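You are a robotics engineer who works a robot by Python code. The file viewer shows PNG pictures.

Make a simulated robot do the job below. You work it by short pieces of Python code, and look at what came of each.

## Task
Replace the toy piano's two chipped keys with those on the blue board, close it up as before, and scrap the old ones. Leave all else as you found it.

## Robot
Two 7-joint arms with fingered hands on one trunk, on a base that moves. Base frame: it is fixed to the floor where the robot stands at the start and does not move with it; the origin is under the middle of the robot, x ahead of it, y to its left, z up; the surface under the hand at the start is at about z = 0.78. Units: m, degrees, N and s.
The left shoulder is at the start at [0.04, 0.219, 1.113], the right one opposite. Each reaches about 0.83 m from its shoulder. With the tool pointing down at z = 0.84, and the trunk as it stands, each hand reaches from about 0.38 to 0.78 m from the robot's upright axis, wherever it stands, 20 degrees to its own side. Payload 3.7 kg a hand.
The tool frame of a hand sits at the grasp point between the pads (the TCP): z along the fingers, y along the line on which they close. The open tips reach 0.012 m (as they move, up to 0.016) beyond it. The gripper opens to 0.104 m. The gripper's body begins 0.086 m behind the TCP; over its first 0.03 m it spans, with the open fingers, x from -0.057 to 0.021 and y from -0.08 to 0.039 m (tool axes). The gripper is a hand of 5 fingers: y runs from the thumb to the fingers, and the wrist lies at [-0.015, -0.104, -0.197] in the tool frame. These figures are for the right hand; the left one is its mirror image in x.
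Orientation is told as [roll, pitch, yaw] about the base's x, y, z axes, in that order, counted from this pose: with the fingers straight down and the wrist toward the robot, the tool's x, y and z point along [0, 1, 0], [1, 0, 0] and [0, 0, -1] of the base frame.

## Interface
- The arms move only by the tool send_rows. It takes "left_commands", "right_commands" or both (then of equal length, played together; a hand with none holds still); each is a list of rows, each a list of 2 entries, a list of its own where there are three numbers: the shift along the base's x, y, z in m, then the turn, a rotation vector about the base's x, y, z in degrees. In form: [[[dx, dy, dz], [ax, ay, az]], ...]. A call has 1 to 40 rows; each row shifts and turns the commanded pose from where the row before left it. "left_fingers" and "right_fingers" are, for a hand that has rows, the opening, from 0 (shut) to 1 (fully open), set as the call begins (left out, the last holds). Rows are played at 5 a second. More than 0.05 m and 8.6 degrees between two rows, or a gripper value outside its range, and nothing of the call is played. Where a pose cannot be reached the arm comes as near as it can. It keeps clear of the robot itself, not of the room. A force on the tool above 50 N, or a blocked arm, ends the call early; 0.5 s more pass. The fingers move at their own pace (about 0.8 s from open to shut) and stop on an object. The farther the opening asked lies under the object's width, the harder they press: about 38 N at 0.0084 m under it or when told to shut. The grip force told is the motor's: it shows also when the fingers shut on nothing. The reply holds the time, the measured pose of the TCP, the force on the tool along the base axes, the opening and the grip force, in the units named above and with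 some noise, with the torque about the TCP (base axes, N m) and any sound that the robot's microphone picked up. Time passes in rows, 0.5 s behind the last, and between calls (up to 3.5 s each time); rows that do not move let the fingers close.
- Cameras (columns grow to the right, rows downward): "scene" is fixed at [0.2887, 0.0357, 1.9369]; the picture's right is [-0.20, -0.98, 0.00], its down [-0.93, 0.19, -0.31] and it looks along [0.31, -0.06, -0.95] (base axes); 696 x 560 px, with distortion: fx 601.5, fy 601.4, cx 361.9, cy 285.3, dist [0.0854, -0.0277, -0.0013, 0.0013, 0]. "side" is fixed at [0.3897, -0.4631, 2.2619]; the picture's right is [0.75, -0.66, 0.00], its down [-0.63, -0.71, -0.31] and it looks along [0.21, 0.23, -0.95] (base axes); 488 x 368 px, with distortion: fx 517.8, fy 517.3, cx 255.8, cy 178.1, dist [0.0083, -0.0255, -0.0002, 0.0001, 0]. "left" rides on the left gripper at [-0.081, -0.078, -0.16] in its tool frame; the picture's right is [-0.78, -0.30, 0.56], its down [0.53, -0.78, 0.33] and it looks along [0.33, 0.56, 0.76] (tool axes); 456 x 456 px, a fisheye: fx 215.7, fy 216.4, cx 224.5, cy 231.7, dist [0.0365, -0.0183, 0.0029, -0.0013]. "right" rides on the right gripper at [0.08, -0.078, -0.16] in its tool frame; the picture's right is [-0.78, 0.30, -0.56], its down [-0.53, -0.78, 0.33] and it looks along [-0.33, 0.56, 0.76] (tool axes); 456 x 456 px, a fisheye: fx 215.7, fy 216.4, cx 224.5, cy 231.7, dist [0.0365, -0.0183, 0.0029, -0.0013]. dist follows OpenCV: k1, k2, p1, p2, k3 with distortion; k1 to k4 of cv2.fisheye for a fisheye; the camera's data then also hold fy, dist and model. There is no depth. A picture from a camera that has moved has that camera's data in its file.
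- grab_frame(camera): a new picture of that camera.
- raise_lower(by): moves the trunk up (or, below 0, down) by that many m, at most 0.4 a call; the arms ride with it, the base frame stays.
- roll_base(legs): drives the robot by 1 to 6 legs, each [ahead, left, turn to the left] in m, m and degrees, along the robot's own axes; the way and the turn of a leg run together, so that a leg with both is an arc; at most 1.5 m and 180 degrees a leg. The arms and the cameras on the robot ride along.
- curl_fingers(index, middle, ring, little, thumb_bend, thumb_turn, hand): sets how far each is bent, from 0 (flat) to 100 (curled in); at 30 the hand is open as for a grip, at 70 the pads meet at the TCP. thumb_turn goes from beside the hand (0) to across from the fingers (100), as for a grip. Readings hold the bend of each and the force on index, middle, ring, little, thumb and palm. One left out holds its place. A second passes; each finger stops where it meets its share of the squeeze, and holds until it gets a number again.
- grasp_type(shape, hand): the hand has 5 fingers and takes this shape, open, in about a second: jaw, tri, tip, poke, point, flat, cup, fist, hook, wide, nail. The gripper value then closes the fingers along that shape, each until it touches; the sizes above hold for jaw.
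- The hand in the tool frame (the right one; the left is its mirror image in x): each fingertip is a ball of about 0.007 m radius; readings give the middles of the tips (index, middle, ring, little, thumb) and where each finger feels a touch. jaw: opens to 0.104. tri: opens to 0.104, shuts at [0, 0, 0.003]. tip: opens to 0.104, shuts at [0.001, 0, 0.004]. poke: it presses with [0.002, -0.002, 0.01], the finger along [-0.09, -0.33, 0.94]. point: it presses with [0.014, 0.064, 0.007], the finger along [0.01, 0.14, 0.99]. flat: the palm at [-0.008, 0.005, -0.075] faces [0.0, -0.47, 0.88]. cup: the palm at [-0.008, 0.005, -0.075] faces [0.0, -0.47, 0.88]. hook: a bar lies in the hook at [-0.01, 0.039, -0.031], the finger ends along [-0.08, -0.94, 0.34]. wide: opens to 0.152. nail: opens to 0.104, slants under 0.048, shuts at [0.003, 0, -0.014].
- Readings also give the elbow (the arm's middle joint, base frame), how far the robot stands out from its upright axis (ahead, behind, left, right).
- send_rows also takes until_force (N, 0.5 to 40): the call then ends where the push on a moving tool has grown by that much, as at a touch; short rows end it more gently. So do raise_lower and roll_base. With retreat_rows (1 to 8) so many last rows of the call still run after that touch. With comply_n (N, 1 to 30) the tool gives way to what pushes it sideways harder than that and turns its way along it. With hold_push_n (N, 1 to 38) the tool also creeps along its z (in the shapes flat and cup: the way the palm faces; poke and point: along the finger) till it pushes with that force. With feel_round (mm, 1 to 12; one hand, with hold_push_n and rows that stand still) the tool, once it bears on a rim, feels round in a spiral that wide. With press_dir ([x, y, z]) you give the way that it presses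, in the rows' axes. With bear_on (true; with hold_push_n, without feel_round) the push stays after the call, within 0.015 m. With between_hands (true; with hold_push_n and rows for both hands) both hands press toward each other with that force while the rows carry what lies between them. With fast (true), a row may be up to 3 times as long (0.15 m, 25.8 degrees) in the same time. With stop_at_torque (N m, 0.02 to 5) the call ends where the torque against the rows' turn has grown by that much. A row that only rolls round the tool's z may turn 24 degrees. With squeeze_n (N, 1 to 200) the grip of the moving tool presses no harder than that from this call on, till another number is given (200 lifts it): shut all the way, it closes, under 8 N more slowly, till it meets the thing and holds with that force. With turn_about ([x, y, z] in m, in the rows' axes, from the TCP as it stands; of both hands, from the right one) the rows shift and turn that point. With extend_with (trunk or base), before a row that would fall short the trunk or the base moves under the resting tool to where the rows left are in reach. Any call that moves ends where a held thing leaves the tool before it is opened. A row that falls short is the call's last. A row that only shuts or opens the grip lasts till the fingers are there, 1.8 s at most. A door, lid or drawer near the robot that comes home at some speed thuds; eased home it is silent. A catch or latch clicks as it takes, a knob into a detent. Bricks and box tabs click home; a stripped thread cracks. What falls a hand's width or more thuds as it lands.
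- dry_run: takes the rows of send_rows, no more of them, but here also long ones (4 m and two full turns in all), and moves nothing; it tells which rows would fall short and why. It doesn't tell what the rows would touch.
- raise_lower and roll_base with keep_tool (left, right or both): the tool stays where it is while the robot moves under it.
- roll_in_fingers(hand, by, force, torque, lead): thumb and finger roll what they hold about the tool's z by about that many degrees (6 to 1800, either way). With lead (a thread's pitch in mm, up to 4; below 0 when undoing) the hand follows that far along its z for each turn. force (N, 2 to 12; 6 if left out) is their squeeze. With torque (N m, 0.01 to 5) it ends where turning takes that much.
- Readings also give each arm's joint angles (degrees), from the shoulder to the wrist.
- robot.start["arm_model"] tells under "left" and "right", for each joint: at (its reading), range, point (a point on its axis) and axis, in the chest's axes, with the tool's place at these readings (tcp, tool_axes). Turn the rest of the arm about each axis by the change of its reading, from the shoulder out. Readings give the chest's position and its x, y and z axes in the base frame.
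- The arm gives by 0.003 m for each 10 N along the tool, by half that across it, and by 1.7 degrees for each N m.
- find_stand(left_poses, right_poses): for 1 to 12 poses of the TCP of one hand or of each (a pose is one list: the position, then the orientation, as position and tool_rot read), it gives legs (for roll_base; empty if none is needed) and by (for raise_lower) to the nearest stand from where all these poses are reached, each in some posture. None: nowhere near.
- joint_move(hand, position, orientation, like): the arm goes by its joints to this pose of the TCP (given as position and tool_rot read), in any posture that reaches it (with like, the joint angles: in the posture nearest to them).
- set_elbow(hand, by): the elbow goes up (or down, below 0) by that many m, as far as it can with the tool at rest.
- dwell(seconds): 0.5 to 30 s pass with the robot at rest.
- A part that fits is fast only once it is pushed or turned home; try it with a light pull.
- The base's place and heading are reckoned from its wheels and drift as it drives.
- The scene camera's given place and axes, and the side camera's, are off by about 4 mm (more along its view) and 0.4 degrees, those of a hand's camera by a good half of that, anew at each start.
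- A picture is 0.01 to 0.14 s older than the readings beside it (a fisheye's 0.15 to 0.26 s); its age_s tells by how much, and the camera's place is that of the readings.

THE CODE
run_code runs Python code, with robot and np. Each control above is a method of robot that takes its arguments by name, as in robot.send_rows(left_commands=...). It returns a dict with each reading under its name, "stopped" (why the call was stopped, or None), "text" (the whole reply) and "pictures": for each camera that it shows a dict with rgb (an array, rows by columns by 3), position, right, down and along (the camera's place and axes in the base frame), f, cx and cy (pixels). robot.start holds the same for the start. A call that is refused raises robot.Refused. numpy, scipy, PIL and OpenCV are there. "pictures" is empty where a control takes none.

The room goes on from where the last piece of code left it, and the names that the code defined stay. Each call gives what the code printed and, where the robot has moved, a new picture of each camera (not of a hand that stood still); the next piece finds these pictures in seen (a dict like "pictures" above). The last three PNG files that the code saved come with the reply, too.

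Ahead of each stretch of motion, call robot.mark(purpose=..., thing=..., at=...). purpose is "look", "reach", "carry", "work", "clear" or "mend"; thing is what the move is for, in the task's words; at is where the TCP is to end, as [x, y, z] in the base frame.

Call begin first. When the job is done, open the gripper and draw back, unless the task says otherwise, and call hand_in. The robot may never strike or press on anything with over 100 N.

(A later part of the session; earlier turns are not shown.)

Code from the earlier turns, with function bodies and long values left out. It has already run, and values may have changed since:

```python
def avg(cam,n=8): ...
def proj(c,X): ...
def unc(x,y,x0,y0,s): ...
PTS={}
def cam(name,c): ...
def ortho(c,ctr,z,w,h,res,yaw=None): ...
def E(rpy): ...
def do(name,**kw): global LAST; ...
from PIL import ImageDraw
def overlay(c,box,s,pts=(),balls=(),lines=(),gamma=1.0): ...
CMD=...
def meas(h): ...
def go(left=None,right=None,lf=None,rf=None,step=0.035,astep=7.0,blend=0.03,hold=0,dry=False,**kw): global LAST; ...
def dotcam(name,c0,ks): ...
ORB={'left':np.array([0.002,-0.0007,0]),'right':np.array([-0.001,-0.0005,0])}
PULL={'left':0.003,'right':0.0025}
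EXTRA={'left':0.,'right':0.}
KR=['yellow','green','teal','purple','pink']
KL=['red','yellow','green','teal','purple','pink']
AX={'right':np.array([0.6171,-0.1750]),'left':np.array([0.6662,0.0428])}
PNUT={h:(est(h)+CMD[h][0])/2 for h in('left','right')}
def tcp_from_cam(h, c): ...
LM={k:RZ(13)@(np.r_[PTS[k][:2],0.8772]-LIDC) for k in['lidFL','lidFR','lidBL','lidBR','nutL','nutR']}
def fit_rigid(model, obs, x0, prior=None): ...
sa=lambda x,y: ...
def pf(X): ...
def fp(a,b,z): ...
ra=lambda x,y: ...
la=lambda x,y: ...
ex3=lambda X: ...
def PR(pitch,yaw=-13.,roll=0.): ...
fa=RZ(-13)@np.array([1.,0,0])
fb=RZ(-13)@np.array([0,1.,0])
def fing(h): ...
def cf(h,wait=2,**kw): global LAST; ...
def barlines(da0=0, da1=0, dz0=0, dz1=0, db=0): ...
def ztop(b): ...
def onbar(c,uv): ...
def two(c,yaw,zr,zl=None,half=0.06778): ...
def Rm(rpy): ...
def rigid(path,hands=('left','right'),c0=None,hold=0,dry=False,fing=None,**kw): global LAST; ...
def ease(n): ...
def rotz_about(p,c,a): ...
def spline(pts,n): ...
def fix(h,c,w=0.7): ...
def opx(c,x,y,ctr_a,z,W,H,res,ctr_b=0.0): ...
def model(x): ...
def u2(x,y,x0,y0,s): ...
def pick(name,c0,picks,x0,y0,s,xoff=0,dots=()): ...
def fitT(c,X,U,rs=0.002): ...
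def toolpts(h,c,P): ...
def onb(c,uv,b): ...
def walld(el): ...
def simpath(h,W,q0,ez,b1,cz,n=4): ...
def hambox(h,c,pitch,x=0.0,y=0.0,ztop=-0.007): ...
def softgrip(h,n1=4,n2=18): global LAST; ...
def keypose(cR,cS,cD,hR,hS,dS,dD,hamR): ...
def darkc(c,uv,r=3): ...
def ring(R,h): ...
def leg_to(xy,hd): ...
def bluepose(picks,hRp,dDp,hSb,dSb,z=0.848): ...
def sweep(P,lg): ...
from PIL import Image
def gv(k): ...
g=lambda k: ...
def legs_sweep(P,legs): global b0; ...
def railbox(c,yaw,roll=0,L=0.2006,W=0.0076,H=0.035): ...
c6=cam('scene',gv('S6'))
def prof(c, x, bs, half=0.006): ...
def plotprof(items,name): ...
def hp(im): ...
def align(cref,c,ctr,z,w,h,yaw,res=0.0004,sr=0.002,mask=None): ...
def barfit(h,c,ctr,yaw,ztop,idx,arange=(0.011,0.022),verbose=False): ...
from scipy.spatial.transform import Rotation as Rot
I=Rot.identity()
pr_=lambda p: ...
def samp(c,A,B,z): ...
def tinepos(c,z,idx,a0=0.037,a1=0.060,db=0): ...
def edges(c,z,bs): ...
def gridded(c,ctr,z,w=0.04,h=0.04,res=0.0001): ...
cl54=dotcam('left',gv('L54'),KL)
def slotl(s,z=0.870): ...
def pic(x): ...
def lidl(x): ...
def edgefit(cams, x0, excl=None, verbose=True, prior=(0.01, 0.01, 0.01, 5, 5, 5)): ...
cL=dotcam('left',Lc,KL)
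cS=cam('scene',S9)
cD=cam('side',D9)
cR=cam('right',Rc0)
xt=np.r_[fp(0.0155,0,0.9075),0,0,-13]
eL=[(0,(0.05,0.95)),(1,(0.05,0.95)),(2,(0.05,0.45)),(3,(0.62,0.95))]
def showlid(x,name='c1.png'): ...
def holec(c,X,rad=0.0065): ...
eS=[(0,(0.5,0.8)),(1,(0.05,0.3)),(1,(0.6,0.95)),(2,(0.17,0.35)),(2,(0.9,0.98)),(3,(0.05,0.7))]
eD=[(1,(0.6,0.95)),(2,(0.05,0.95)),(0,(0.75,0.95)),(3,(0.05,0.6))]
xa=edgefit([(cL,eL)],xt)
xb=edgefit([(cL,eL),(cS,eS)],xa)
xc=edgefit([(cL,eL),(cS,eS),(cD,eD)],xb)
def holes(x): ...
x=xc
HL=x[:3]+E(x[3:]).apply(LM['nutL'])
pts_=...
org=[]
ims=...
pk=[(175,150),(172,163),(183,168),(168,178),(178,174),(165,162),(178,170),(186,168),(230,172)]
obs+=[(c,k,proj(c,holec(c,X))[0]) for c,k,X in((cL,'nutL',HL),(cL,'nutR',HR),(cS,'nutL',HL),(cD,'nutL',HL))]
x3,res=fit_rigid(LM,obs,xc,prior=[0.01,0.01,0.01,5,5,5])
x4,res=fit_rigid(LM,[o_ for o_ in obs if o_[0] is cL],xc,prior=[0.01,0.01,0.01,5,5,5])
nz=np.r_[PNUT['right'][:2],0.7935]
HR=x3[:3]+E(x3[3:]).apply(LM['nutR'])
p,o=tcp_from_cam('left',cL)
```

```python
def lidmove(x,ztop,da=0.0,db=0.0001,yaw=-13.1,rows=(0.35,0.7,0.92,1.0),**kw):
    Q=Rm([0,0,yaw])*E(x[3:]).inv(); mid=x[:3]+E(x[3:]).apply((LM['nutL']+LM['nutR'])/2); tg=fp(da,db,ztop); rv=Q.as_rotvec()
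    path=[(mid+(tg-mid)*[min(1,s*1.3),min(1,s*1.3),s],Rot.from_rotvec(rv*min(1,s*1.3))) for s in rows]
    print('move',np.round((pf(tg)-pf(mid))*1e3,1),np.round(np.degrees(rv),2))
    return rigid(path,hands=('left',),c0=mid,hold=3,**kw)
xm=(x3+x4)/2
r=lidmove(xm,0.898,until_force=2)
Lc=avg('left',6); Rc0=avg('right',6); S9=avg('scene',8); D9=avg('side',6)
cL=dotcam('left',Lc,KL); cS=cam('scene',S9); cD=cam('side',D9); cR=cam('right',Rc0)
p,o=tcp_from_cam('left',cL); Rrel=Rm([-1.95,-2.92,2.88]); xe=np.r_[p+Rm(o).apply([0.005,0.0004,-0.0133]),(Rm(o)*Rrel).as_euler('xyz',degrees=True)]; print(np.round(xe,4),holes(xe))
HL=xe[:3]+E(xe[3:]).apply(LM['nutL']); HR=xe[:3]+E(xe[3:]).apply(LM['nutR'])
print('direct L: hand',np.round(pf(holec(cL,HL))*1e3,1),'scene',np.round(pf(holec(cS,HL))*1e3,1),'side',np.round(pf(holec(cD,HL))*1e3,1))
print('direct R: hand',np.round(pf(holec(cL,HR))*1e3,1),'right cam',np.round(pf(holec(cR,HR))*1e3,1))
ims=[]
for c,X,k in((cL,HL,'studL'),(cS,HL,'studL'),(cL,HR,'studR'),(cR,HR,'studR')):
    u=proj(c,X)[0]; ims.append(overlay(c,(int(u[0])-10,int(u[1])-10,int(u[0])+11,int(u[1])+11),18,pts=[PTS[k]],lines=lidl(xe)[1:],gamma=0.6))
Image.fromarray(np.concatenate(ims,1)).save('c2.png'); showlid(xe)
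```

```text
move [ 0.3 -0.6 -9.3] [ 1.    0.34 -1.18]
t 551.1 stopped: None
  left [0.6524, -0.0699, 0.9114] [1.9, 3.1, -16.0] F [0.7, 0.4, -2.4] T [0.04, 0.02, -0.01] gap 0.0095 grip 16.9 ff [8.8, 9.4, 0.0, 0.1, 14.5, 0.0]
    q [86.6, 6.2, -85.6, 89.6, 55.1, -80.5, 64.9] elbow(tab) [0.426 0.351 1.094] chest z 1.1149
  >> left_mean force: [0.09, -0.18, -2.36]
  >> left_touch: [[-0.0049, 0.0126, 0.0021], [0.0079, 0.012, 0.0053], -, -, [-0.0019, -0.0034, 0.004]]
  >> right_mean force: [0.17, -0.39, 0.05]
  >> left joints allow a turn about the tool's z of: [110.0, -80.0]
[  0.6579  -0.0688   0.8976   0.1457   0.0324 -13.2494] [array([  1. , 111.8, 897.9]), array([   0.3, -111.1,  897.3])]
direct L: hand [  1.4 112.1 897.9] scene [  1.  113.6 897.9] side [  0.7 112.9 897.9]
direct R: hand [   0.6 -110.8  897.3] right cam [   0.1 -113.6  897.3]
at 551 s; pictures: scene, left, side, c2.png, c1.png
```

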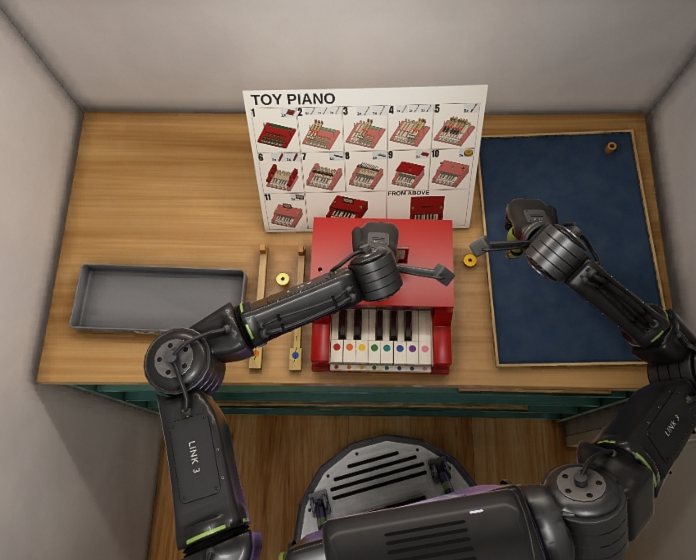

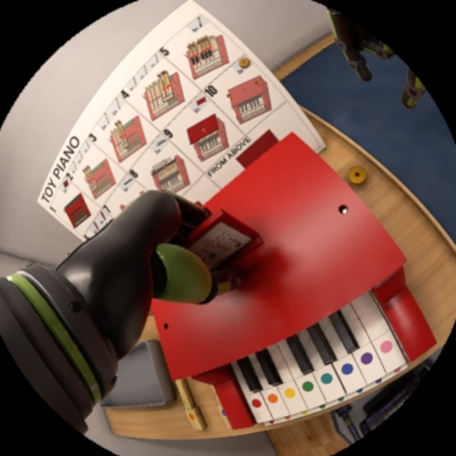

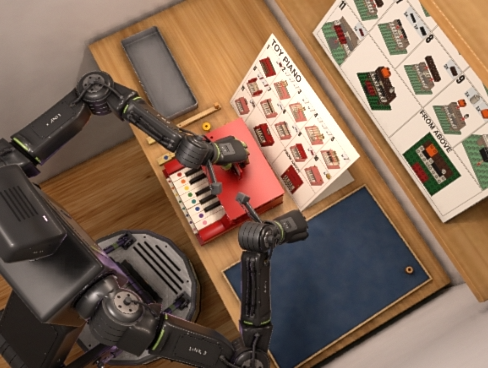

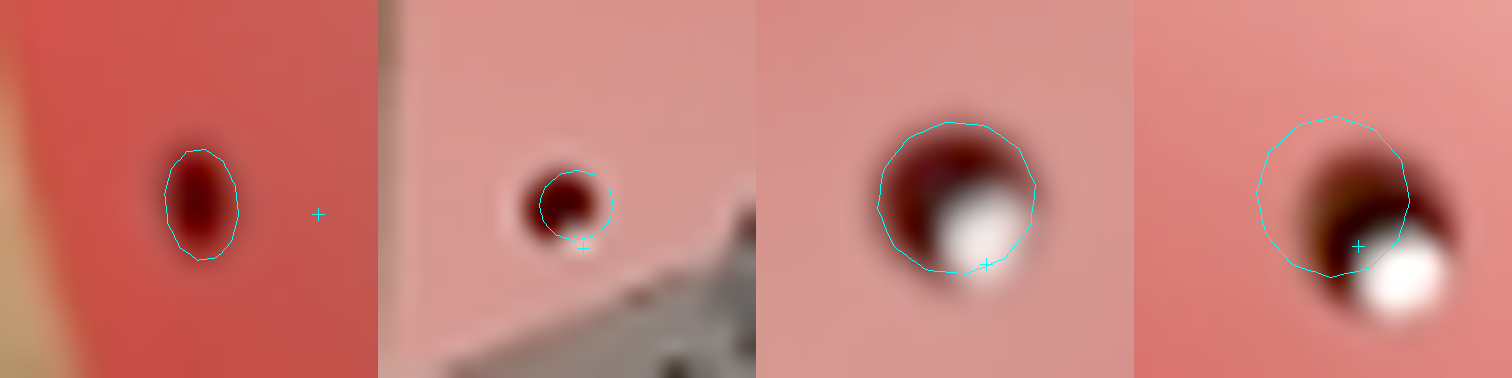

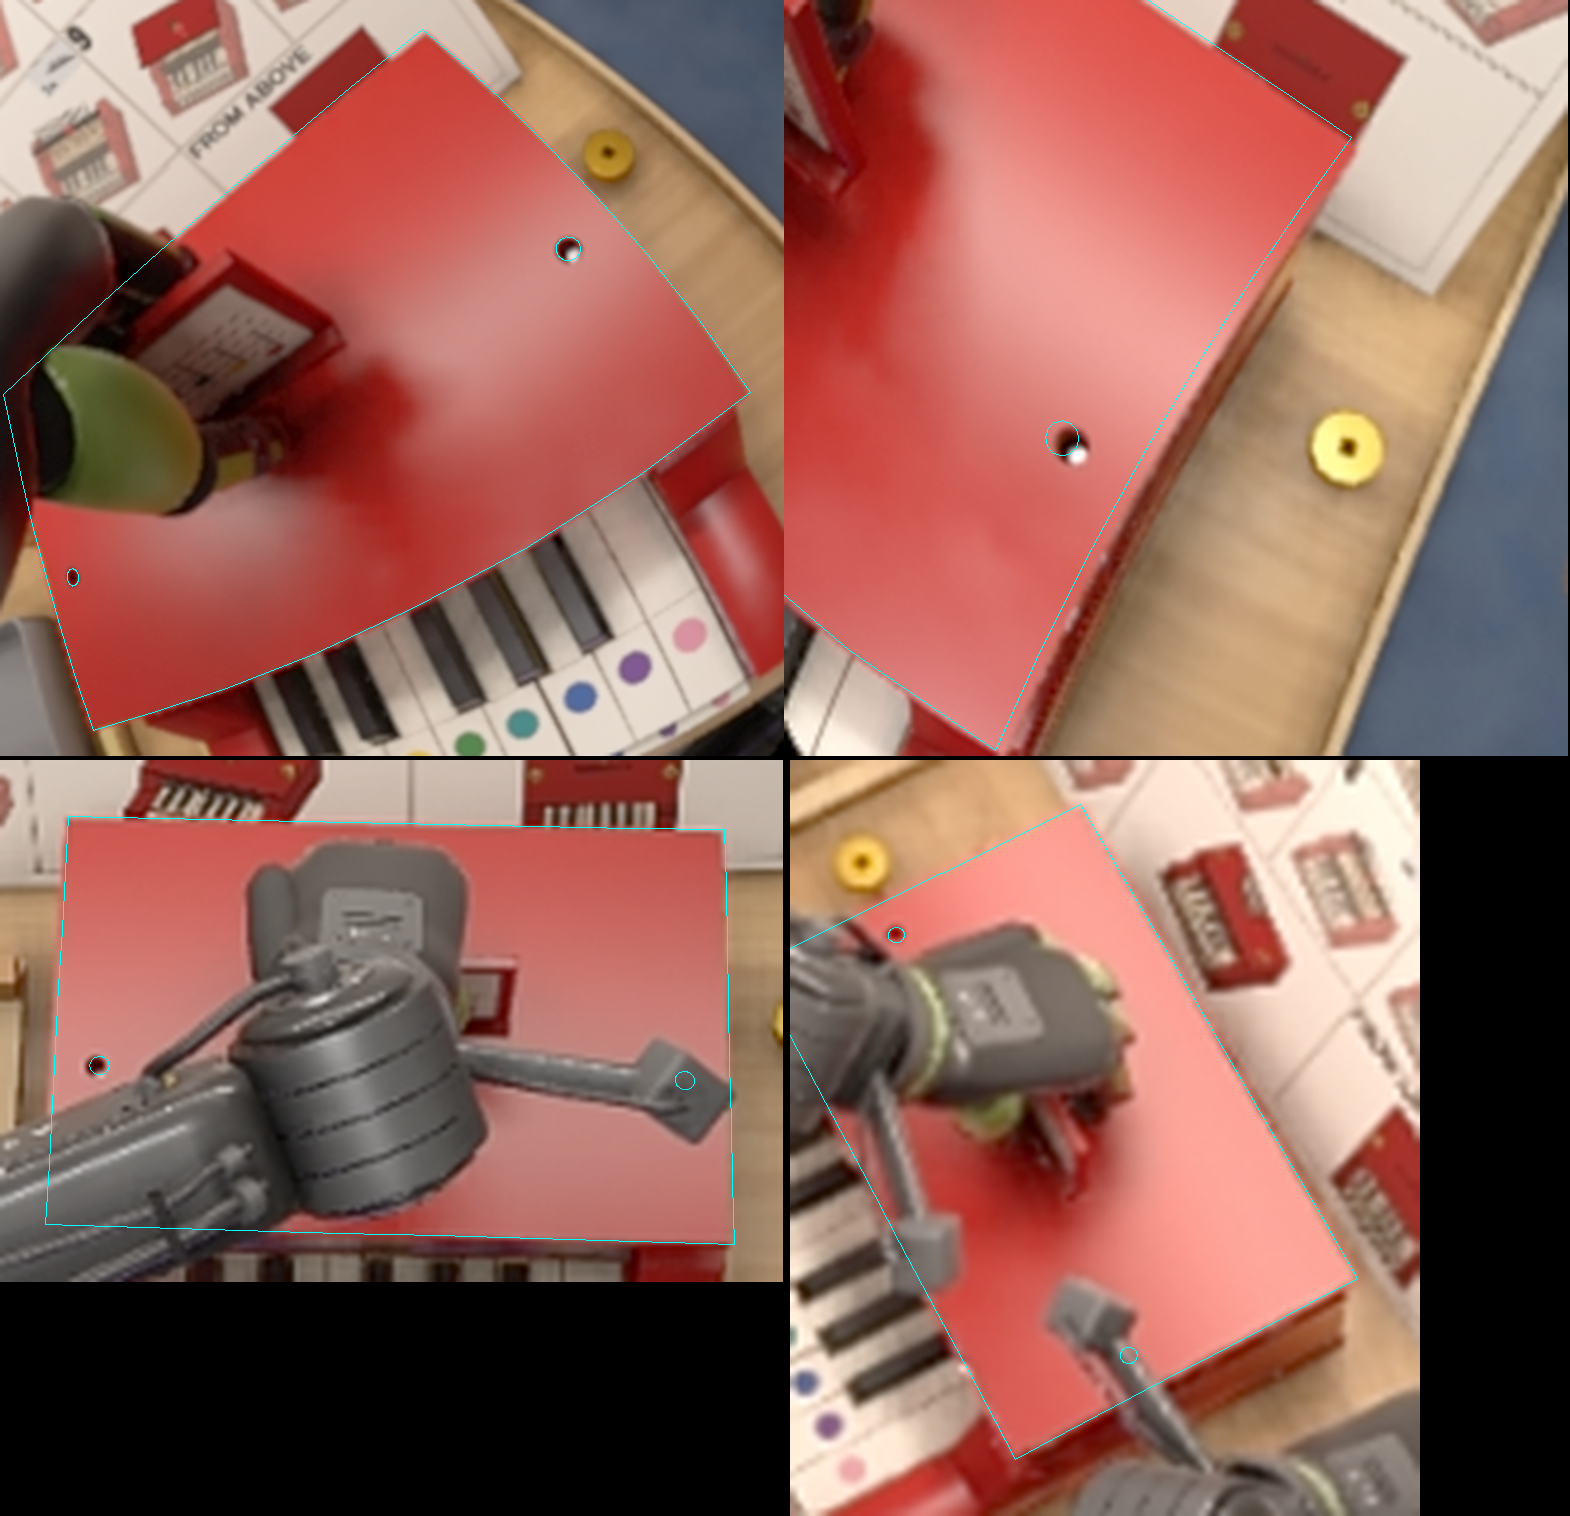

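```python
mid=xe[:3]+E(xe[3:]).apply((LM['nutL']+LM['nutR'])/2); d=-0.0004*fa-0.0007*fb; Qy=Rm([0,0,0.33])
path=[(mid+d+[0,0,-z],Qy) for z in(0.0003,0.001,0.003,0.005,0.007,0.009,0.0105)]
r=rigid(path,hands=('left',),c0=mid,hold=3,until_force=2.2)
Lp=Lc; Lc=avg('left',6); Rc0=avg('right',4); S9=avg('scene',6); D9=avg('side',4)
cL=dotcam('left',Lc,KL); cS=cam('scene',S9); cD=cam('side',D9); cR=cam('right',Rc0)
p,o=tcp_from_cam('left',cL); xe=np.r_[p+Rm(o).apply([0.005,0.0004,-0.0133]),(Rm(o)*Rrel).as_euler('xyz',degrees=True)]; print(np.round(xe,4),holes(xe))
HL=xe[:3]+E(xe[3:]).apply(LM['nutL']); HR=xe[:3]+E(xe[3:]).apply(LM['nutR'])
ims=[]
for c,X,k in((cL,HL,'studL'),(cS,HL,'studL'),(cL,HR,'studR'),(cR,HR,'studR')):
    u=proj(c,X)[0]; ims.append(overlay(c,(int(u[0])-10,int(u[1])-10,int(u[0])+11,int(u[1])+11),18,pts=[PTS[k]],lines=lidl(xe)[1:],gamma=0.6))
Image.fromarray(np.concatenate(ims,1)).save('c2.png')
```

```text
t 552.5 stopped: stopped in row 4 (left hand): the force on the tool changed by as much as was asked; the commanded pose now lies on the row's line, as far along as the tool got
  left [0.6521, -0.0695, 0.9112] [1.9, 3.2, -15.4] F [0.9, -0.4, -0.8] T [0.05, 0.02, -0.02] gap 0.0095 grip 17.5 ff [9.0, 10.5, 0.0, 0.0, 14.8, 0.0]
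    q [86.5, 6.1, -85.6, 89.5, 55.1, -80.9, 65.3] elbow(tab) [0.43  0.35  1.099] chest z 1.1149
  >> left_touch: [[-0.0049, 0.0125, 0.0017], [0.0071, 0.0119, 0.0056], -, -, [-0.001, -0.0025, 0.0039]]
  >> left joints allow a turn about the tool's z of: [110.0, -80.0]
  >> stopped in row 4 (left hand): the force on the tool changed by as much as was asked; the commanded pose now lies on the row's line, as far along as the tool got
[  0.6578  -0.0684   0.8975   0.177    0.1757 -12.7588] [array([ -0.2, 112. , 897.9]), array([   1.1, -110.8,  897.2])]
at 552 s; pictures: scene, side, c2.png
```

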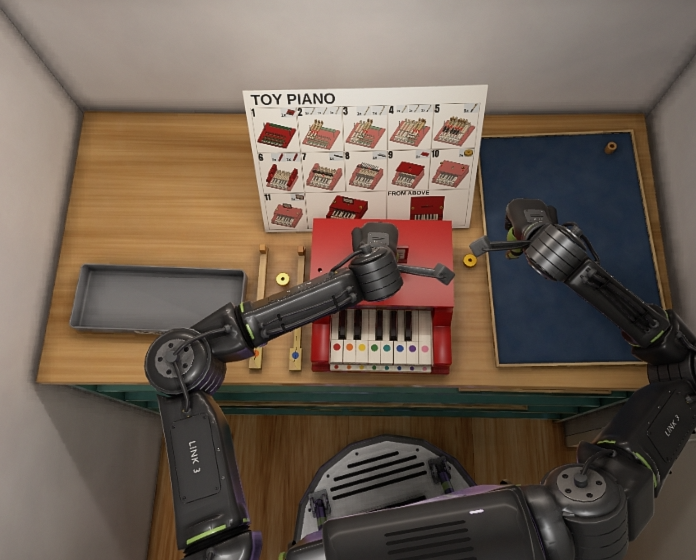

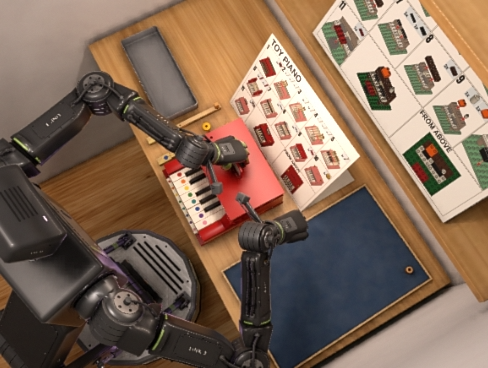

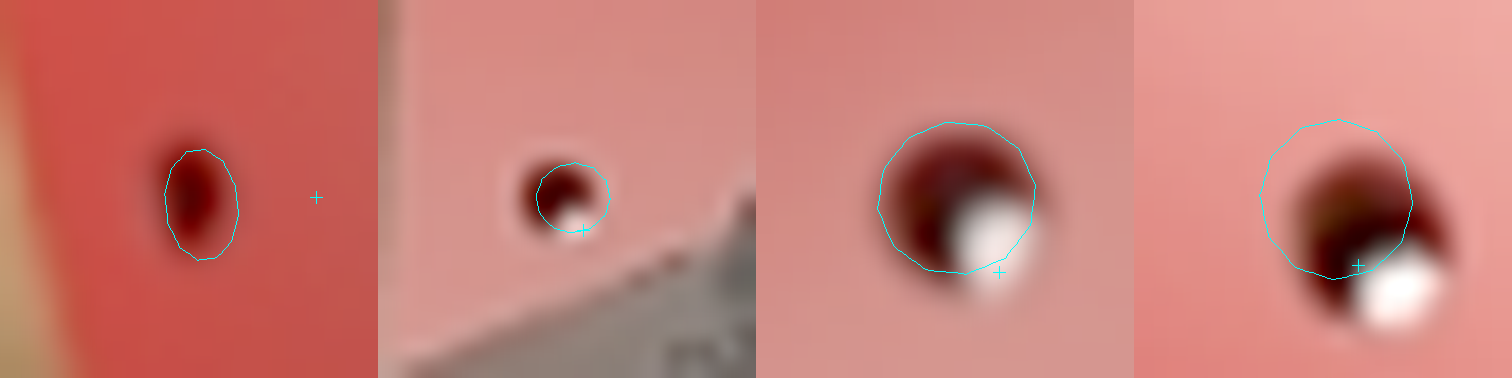

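```python
Lc=avg('left',12); Rc0=avg('right',12); S9=avg('scene',12); D9=avg('side',10)
cL=dotcam('left',Lc,KL); cS=cam('scene',S9); cD=cam('side',D9); cR=cam('right',Rc0)
def holeview(c,X,depth=0.008,w=0.016,res=0.00004,gm=0.55):
    X=holec(c,X); im=ortho(c,X,X[2],w,w,res,-13)[0]; I_=Image.fromarray((255*(im/255.)**gm).astype(np.uint8)); d=ImageDraw.Draw(I_); n=w/res/2
    def circ(a,b,r,col): d.ellipse([n-b/res-r/res,n-a/res-r/res,n-b/res+r/res,n-a/res+r/res],outline=col)
    v=pf(c['position'])-pf(X); sh=v[:2]*depth/(v[2]+depth)
    circ(0,0,0.00375,(0,255,255)); circ(sh[0],sh[1],0.00375,(255,255,0)); circ(sh[0],sh[1],0.0025,(0,255,0)); print(np.round(pf(X)*1e3,1),'shift',np.round(sh*1e3,1))
    return np.array(I_)
Image.fromarray(np.concatenate([np.concatenate([holeview(cS,HL),holeview(cD,HL)],1),np.concatenate([holeview(cL,HR),holeview(cR,HR)],1)],0)).resize((1200,1200)).save('c1.png')
r=robot.grab_frame(camera='left'); print([k for k in r.keys()][:40])
```

```text
[  0.1 114.  897.9] shift [-2.8 -0.7]
[ -0.3 113.3 897.9] shift [-0.9 -3.3]
[   0.8 -110.6  897.2] shift [-2.8  1.3]
[   0.4 -113.   897.2] shift [-1.  -1.3]
['stopped', 'text', 'taken', 'pictures']
at 552 s; pictures: c1.png
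```

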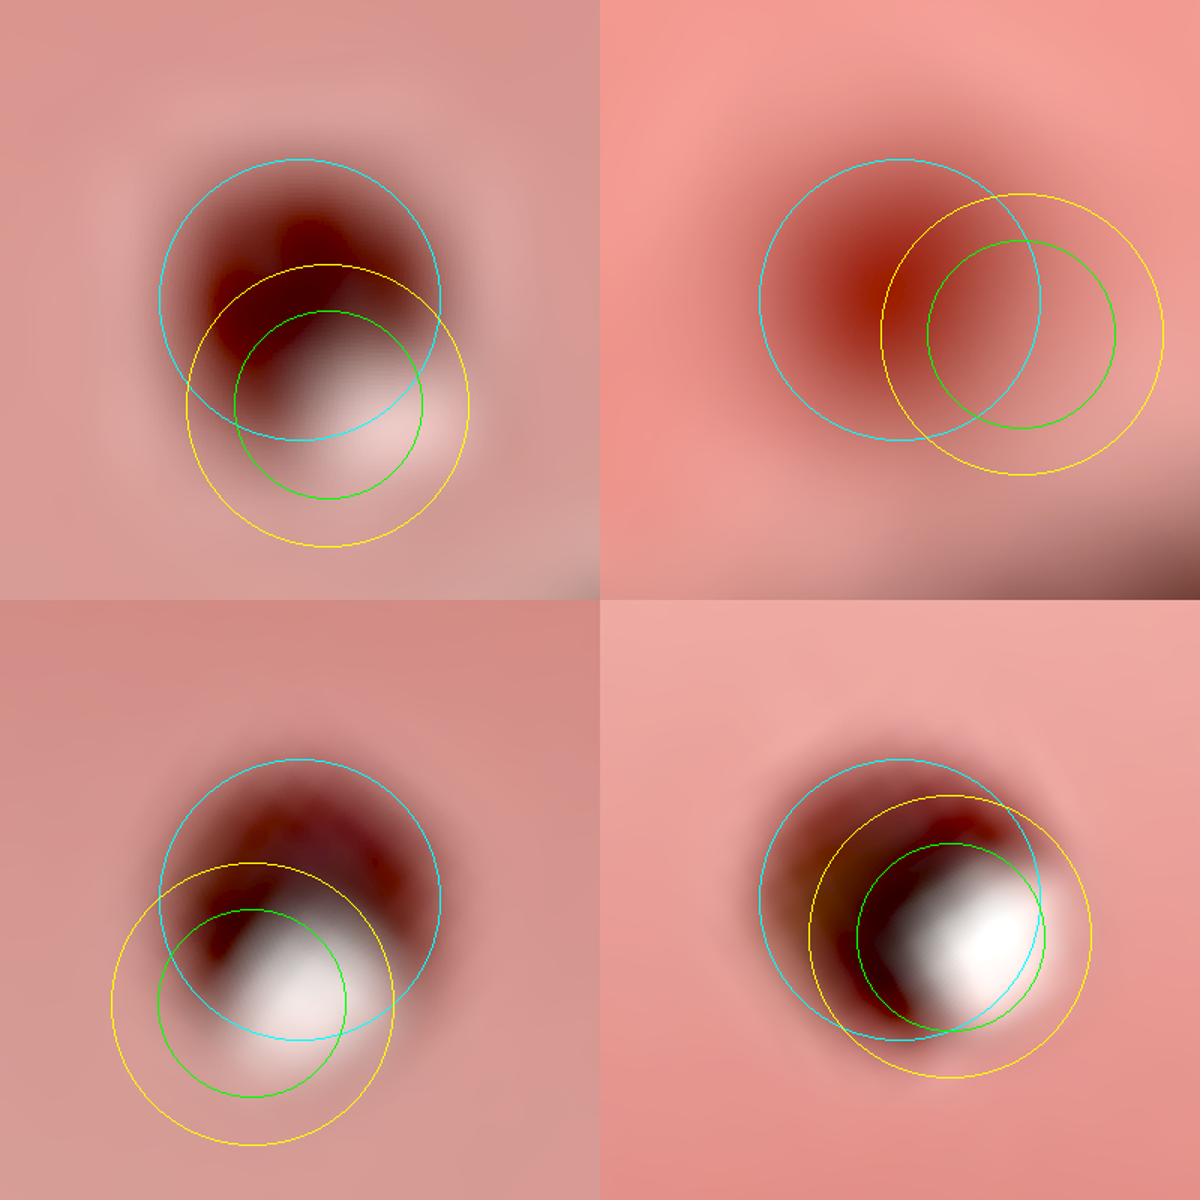

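```python
p0=CMD['left'][0].copy(); print(p0,meas('left')[0]); d=-0.0012*fb
path=[(p0+d+[0,0,z],I) for z in(0.001,0.0008,0.0,-0.001,-0.0025,-0.0045,-0.0065,-0.0085)]
r=rigid(path,hands=('left',),hold=3,until_force=2.6)
Lc=avg('left',8); Rc0=avg('right',6); S9=avg('scene',8); D9=avg('side',4)
cL=dotcam('left',Lc,KL); cS=cam('scene',S9); cD=cam('side',D9); cR=cam('right',Rc0)
p,o=tcp_from_cam('left',cL); xe=np.r_[p+Rm(o).apply([0.005,0.0004,-0.0133]),(Rm(o)*Rrel).as_euler('xyz',degrees=True)]; print(np.round(xe,4),holes(xe))
HL=xe[:3]+E(xe[3:]).apply(LM['nutL']); HR=xe[:3]+E(xe[3:]).apply(LM['nutR'])
ims=[]
for c,X,k in((cL,HL,'studL'),(cS,HL,'studL'),(cL,HR,'studR'),(cR,HR,'studR')):
    u=proj(c,X)[0]; ims.append(overlay(c,(int(u[0])-10,int(u[1])-10,int(u[0])+11,int(u[1])+11),18,pts=[PTS[k]],lines=lidl(xe)[1:],gamma=0.6))
Image.fromarray(np.concatenate(ims,1)).save('c2.png')
```

```text
[ 0.652  -0.0704  0.9111] [ 0.6521 -0.0695  0.9112]
t 554.8 stopped: None
  left [0.6521, -0.0713, 0.9033] [1.9, 3.2, -15.4] F [-0.3, -0.2, -2.5] T [-0.01, 0.02, -0.01] gap 0.0094 grip 17.0 ff [8.9, 9.8, 0.0, 0.0, 14.8, 0.1]
    q [85.6, 5.9, -86.1, 89.4, 54.1, -80.3, 65.7] elbow(tab) [0.428 0.349 1.092] chest z 1.1149
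  >> left_mean force: [0.19, -0.24, -2.83]
  >> left_touch: [[-0.0054, 0.0123, 0.002], [0.0088, 0.0121, 0.0048], -, -, [-0.0003, -0.0027, 0.0044]]
  >> right_mean force: [-0.02, 0.14, 0.13]
  >> left joints allow a turn about the tool's z of: [110.0, -80.0]
[  0.6573  -0.0695   0.8883   0.1164   0.206  -12.7312] [array([ -0.4, 110.8, 888.6]), array([   1. , -112. ,  888.1])]
at 555 s; pictures: scene, left, side, c2.png
```

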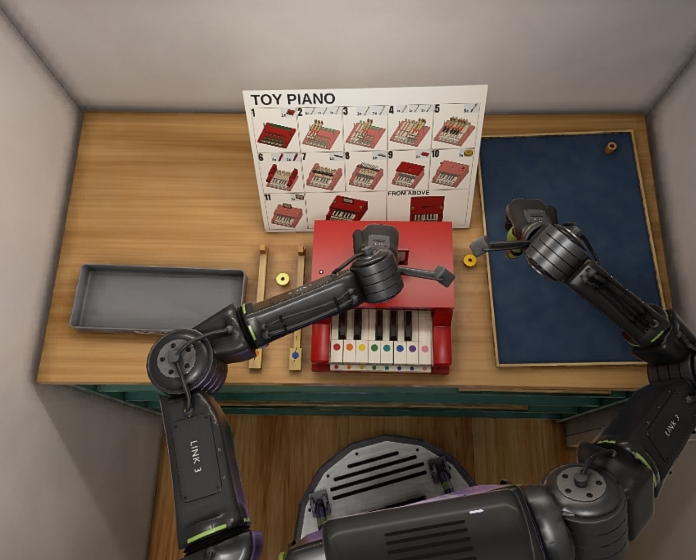

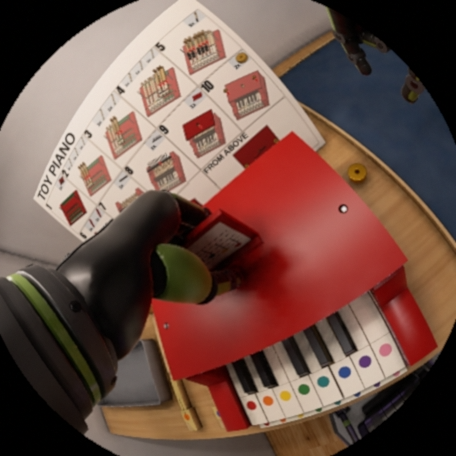

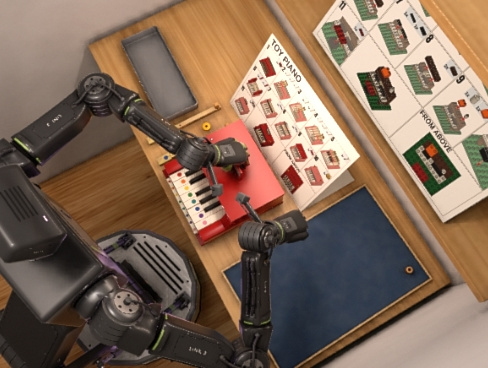

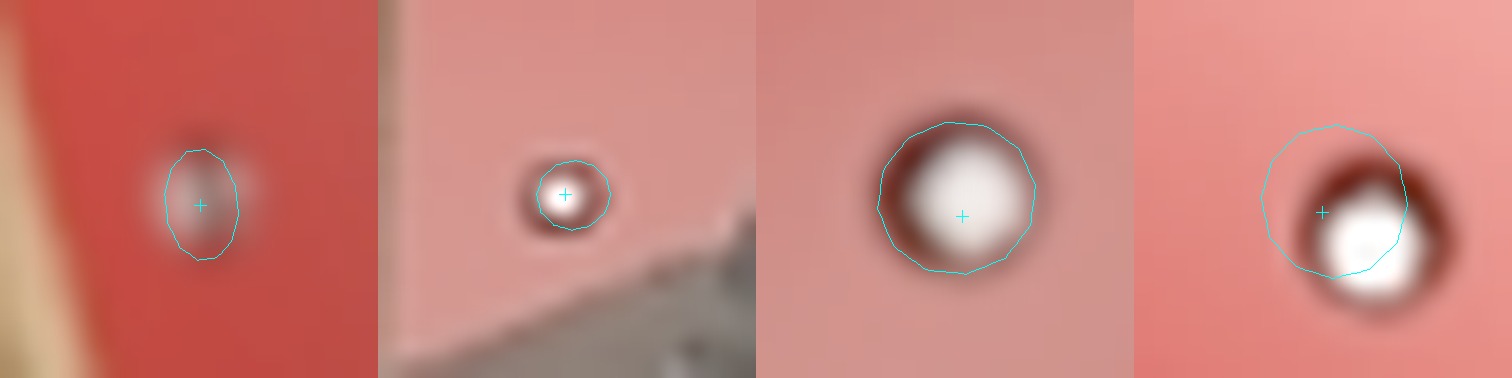

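```python
p0=CMD['left'][0].copy()
path=[(p0+[0,0,-z],I) for z in(0.002,0.0045,0.007,0.009,0.0105,0.012,0.013)]
r=rigid(path,hands=('left',),hold=3,until_force=3.5)
Lc=avg('left',6); Rc0=avg('right',6); S9=avg('scene',8); D9=avg('side',4)
cL=dotcam('left',Lc,KL); cS=cam('scene',S9); cD=cam('side',D9); cR=cam('right',Rc0)
p,o=tcp_from_cam('left',cL); xe=np.r_[p+Rm(o).apply([0.005,0.0004,-0.0133]),(Rm(o)*Rrel).as_euler('xyz',degrees=True)]; print(np.round(xe,4),holes(xe))
showlid(np.r_[fp(0.0155,0,0.8775),0,0,-13])
```

```text
t 556.9 stopped: stopped in row 8 (left hand): the force on the tool changed by as much as was asked; the commanded pose now lies on the row's line, as far along as the tool got
  left [0.6513, -0.0714, 0.8921] [1.9, 3.2, -15.5] F [0.0, 1.3, -2.2] T [-0.02, -0.01, -0.01] gap 0.0095 grip 16.9 ff [8.7, 10.1, 0.0, 0.1, 15.0, 0.0]
    q [84.6, 6.0, -86.7, 89.5, 53.0, -79.7, 66.0] elbow(tab) [0.425 0.349 1.087] chest z 1.1149
  >> left_touch: [[-0.0047, 0.0123, 0.0017], [0.0072, 0.0123, 0.0044], -, -, [-0.0008, -0.0028, 0.0038]]
  >> left joints allow a turn about the tool's z of: [110.0, -80.0]
  >> stopped in row 8 (left hand): the force on the tool changed by as much as was asked; the commanded pose now lies on the row's line, as far along as the tool got
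[  0.6568  -0.0696   0.8786   0.2038   0.1744 -12.7936] [array([ -0.8, 110.6, 879.1]), array([   0.3, -112.2,  878.3])]
at 557 s; pictures: scene, left, side, c1.png
```

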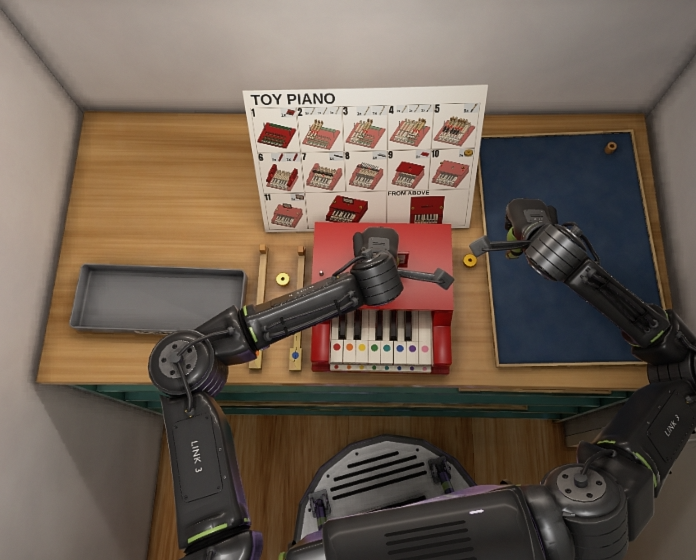

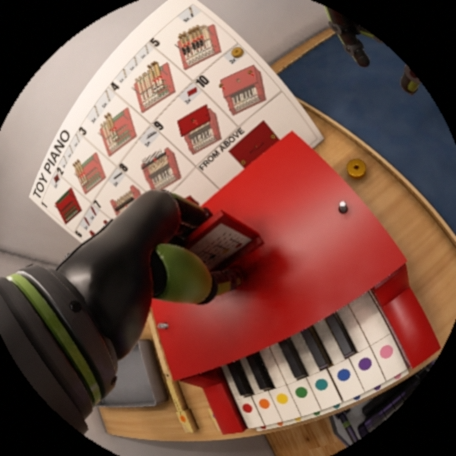

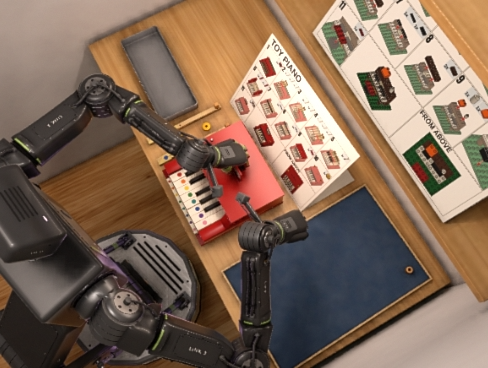

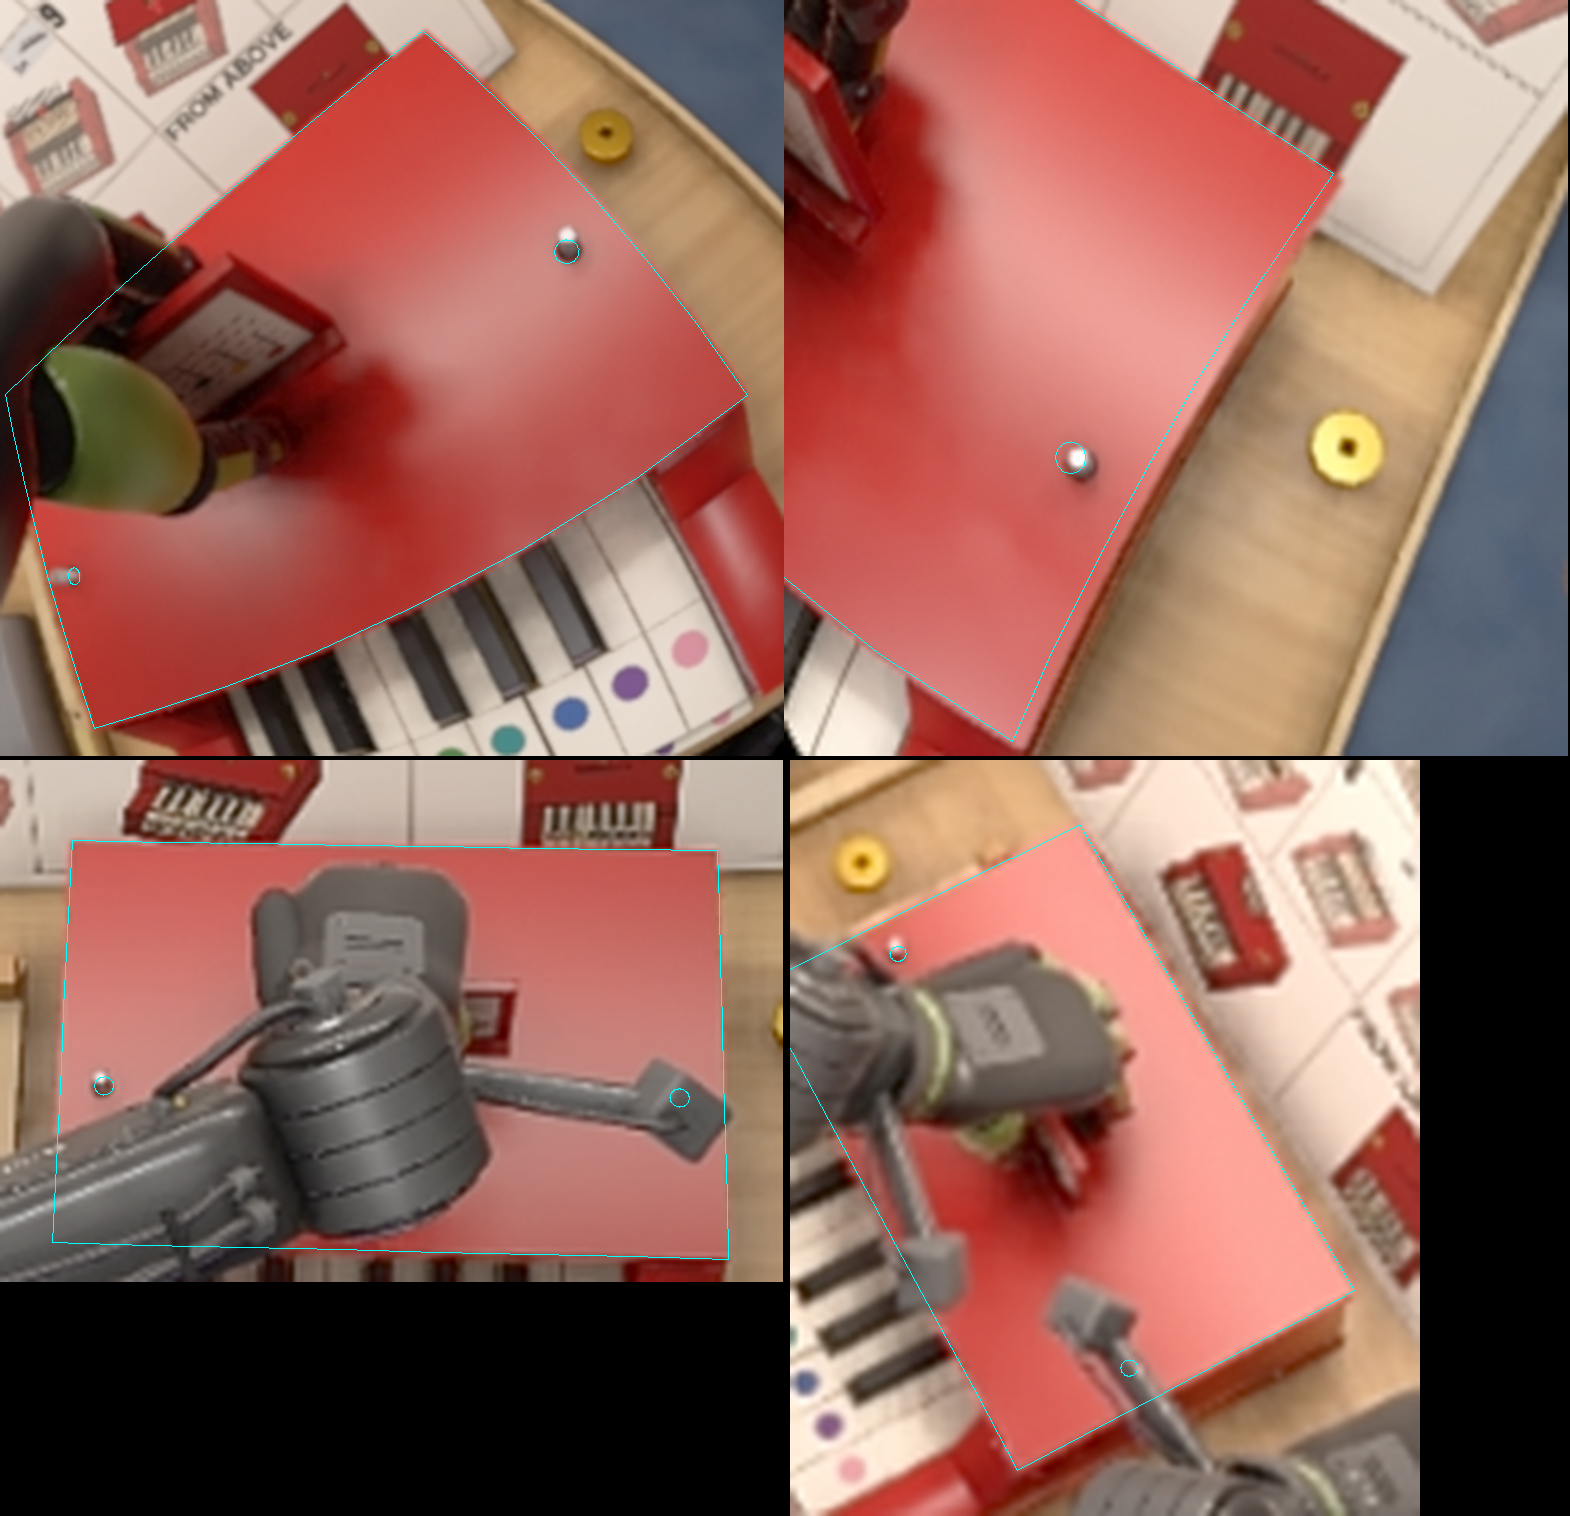

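```python
p0=CMD['left'][0].copy()
robot.mark(purpose='clear',thing='lid',at=[float(x) for x in p0+[0.004,0.0,0.1]])
r=do('curl_fingers',index=48,middle=48,ring=48,little=48,thumb_bend=48,hand='left')
go(left=[(p0+0.004*fa+[0,0,0.03],[1,1.5,-14]),(p0+0.008*fa+[0,0,0.085],[0,0,-13]),(p0+0.008*fa+0.03*fb+[0,0,0.10],[0,0,-13])],step=0.018,blend=0.015,hold=2)
print(AX)
S9=avg('scene',8); Lc=avg('left',5)
```

```text
t 558.1 stopped: None
  left [0.6513, -0.0706, 0.8927] [1.9, 3.2, -15.6] F [-0.7, 0.0, -0.3] T [-0.02, 0.01, -0.01] gap 0.0568 grip 0.0 ff [0.1, 0.0, 0.1, 0.0, 0.0, 0.0]
    q [84.5, 6.0, -86.7, 89.5, 52.8, -79.7, 66.1] elbow(tab) [0.426 0.346 1.087] chest z 1.1149
  >> left_mean force: [-0.29, 0.01, -0.1]
  >> right_mean force: [0.14, -0.05, 0.16]
t 560.2 stopped: None
  left [0.6659, -0.0444, 0.9932] [0.1, 0.1, -12.7] F [-0.4, 0.7, -0.2] T [0.02, -0.03, 0.01] gap 0.0573 grip 0.0 ff [0.0, 0.1, 0.0, 0.0, 0.1, 0.0]
    q [93.0, 10.1, -79.1, 91.2, 59.8, -85.3, 63.8] elbow(tab) [0.419 0.372 1.135] chest z 1.1127
  >> left_mean force: [0.19, -0.22, 0.2]
  >> right_mean force: [-0.06, -0.04, -0.04]
  >> left joints allow a turn about the tool's z of: [120.0, -90.0]
    left meas-cmd mm [-0.4 -0.2  1.1] [0.1 0.1 0.3]
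{'right': array([ 0.6171, -0.175 ]), 'left': array([0.6662, 0.0428])}
at 560 s; pictures: scene, left, side
```

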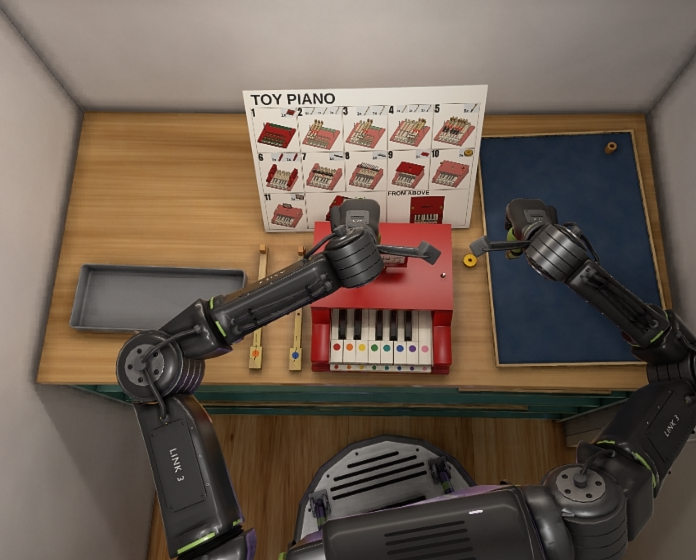

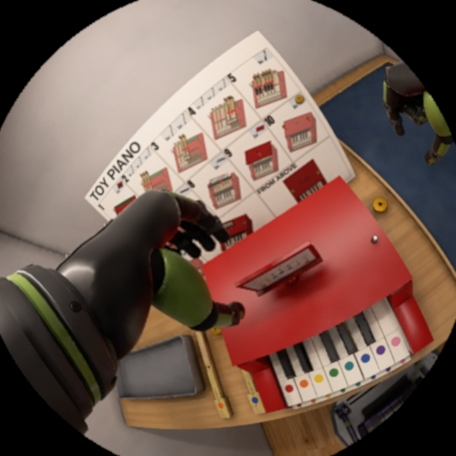

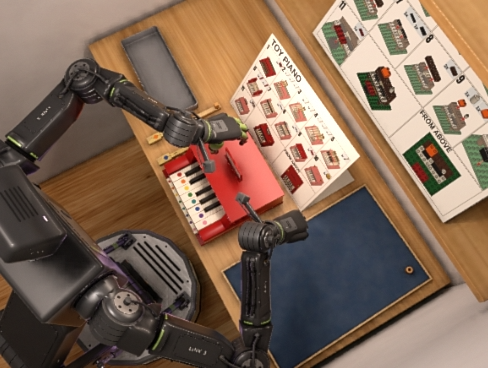

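```python
print(ORB,PULL,EXTRA)
NL=np.array([0.7030,0.1220,0.7945]); NR=np.array([0.6658,-0.2497,0.7945]); oN=[0,0,-13]
robot.mark(purpose='reach',thing='the two lid nuts',at=[float(x) for x in NL])
do('grasp_type',shape='tip',hand='left')
go(left=[(NL+[-0.004,0,0.175],oN),(NL+[0,0,0.022],oN)],right=[(NR+[0,-0.004,0.10],oN),(NR+[0,0,0.022],oN)],lf=0.37,rf=0.37,step=0.028,blend=0.05,hold=3)
Lc=avg('left',6); Rc0=avg('right',6); cL=cam('left',Lc); cR=cam('right',Rc0)
def nutview(c,X,w=0.05,res=0.0001,gm=0.7,yaw=-13):
    im=ortho(c,X,X[2],w,w,res,yaw)[0]; I_=Image.fromarray((255*(im/255.)**gm).astype(np.uint8)); d=ImageDraw.Draw(I_); n=w/res/2
    for r_ in(0.013,0.0028): d.ellipse([n-r_/res,n-r_/res,n+r_/res,n+r_/res],outline=(0,255,255))
    return np.array(I_)
pl,ol=tcp_from_cam('left',cL); pr,orr=tcp_from_cam('right',cR); print(pl,pr)
Image.fromarray(np.concatenate([nutview(cL,np.r_[pl[:2],0.7935]),nutview(cR,np.r_[pr[:2],0.7935])],1)).save('c1.png')
```

```text
{'left': array([ 0.0015, -0.0003,  0.    ]), 'right': array([-0.001 , -0.0005,  0.    ])} {'left': 0.003, 'right': 0.0025} {'left': 0.002, 'right': 0.002}
t 561.1 stopped: None
  left [0.6659, -0.0443, 0.9931] [0.1, 0.1, -12.7] F [-0.3, -0.4, 0.0] T [0.0, 0.01, 0.02] gap 0.0924 grip 0.1 ff [0.1, 0.0, 0.1, 0.0, 0.0, 0.1]
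    q [93.0, 10.1, -79.1, 91.2, 59.8, -85.3, 63.8] elbow(tab) [0.419 0.372 1.135] chest z 1.1127
t 564.6 stopped: None
  left [0.7018, 0.1227, 0.816] [0.2, 0.0, -12.7] F [0.1, -0.8, 0.2] T [0.02, 0.03, 0.03] gap 0.0375 grip 0.1 ff [0.0, 0.0, 0.1, 0.0, 0.0, 0.0]
    q [73.2, 34.5, -85.0, 95.4, 47.0, -62.0, 52.9] elbow(tab) [0.332 0.477 1.038] chest z 1.1142
  right [0.6659, -0.2497, 0.8154] [0.1, 0.4, -13.4] F [-0.1, 0.3, 0.4] T [0.04, 0.0, 0.01] gap 0.0397 grip 0.0 ff [0.0, 0.0, 0.1, 0.0, 0.1, 0.0]
    q [35.8, 47.8, -38.8, 112.3, 29.0, -86.7, 57.2] elbow(tab) [ 0.438 -0.352  0.946] chest z 1.1142
  >> left_mean force: [0.34, -0.31, -0.07]
  >> right_mean force: [0.09, 0.06, -0.07]
  >> left joints allow a turn about the tool's z of: [110.0, -130.0]
  >> right joints allow a turn about the tool's z of: [40.0, -210.0]
    left meas-cmd mm [-1.2  0.7 -0.5] [0.2 0.  0.3]
    right meas-cmd mm [ 0.1  0.  -1.1] [ 0.1  0.4 -0.4]
[0.7029 0.1222 0.8165] [ 0.6665 -0.2477  0.8146]
at 565 s; pictures: scene, right, left, side, c1.png
```

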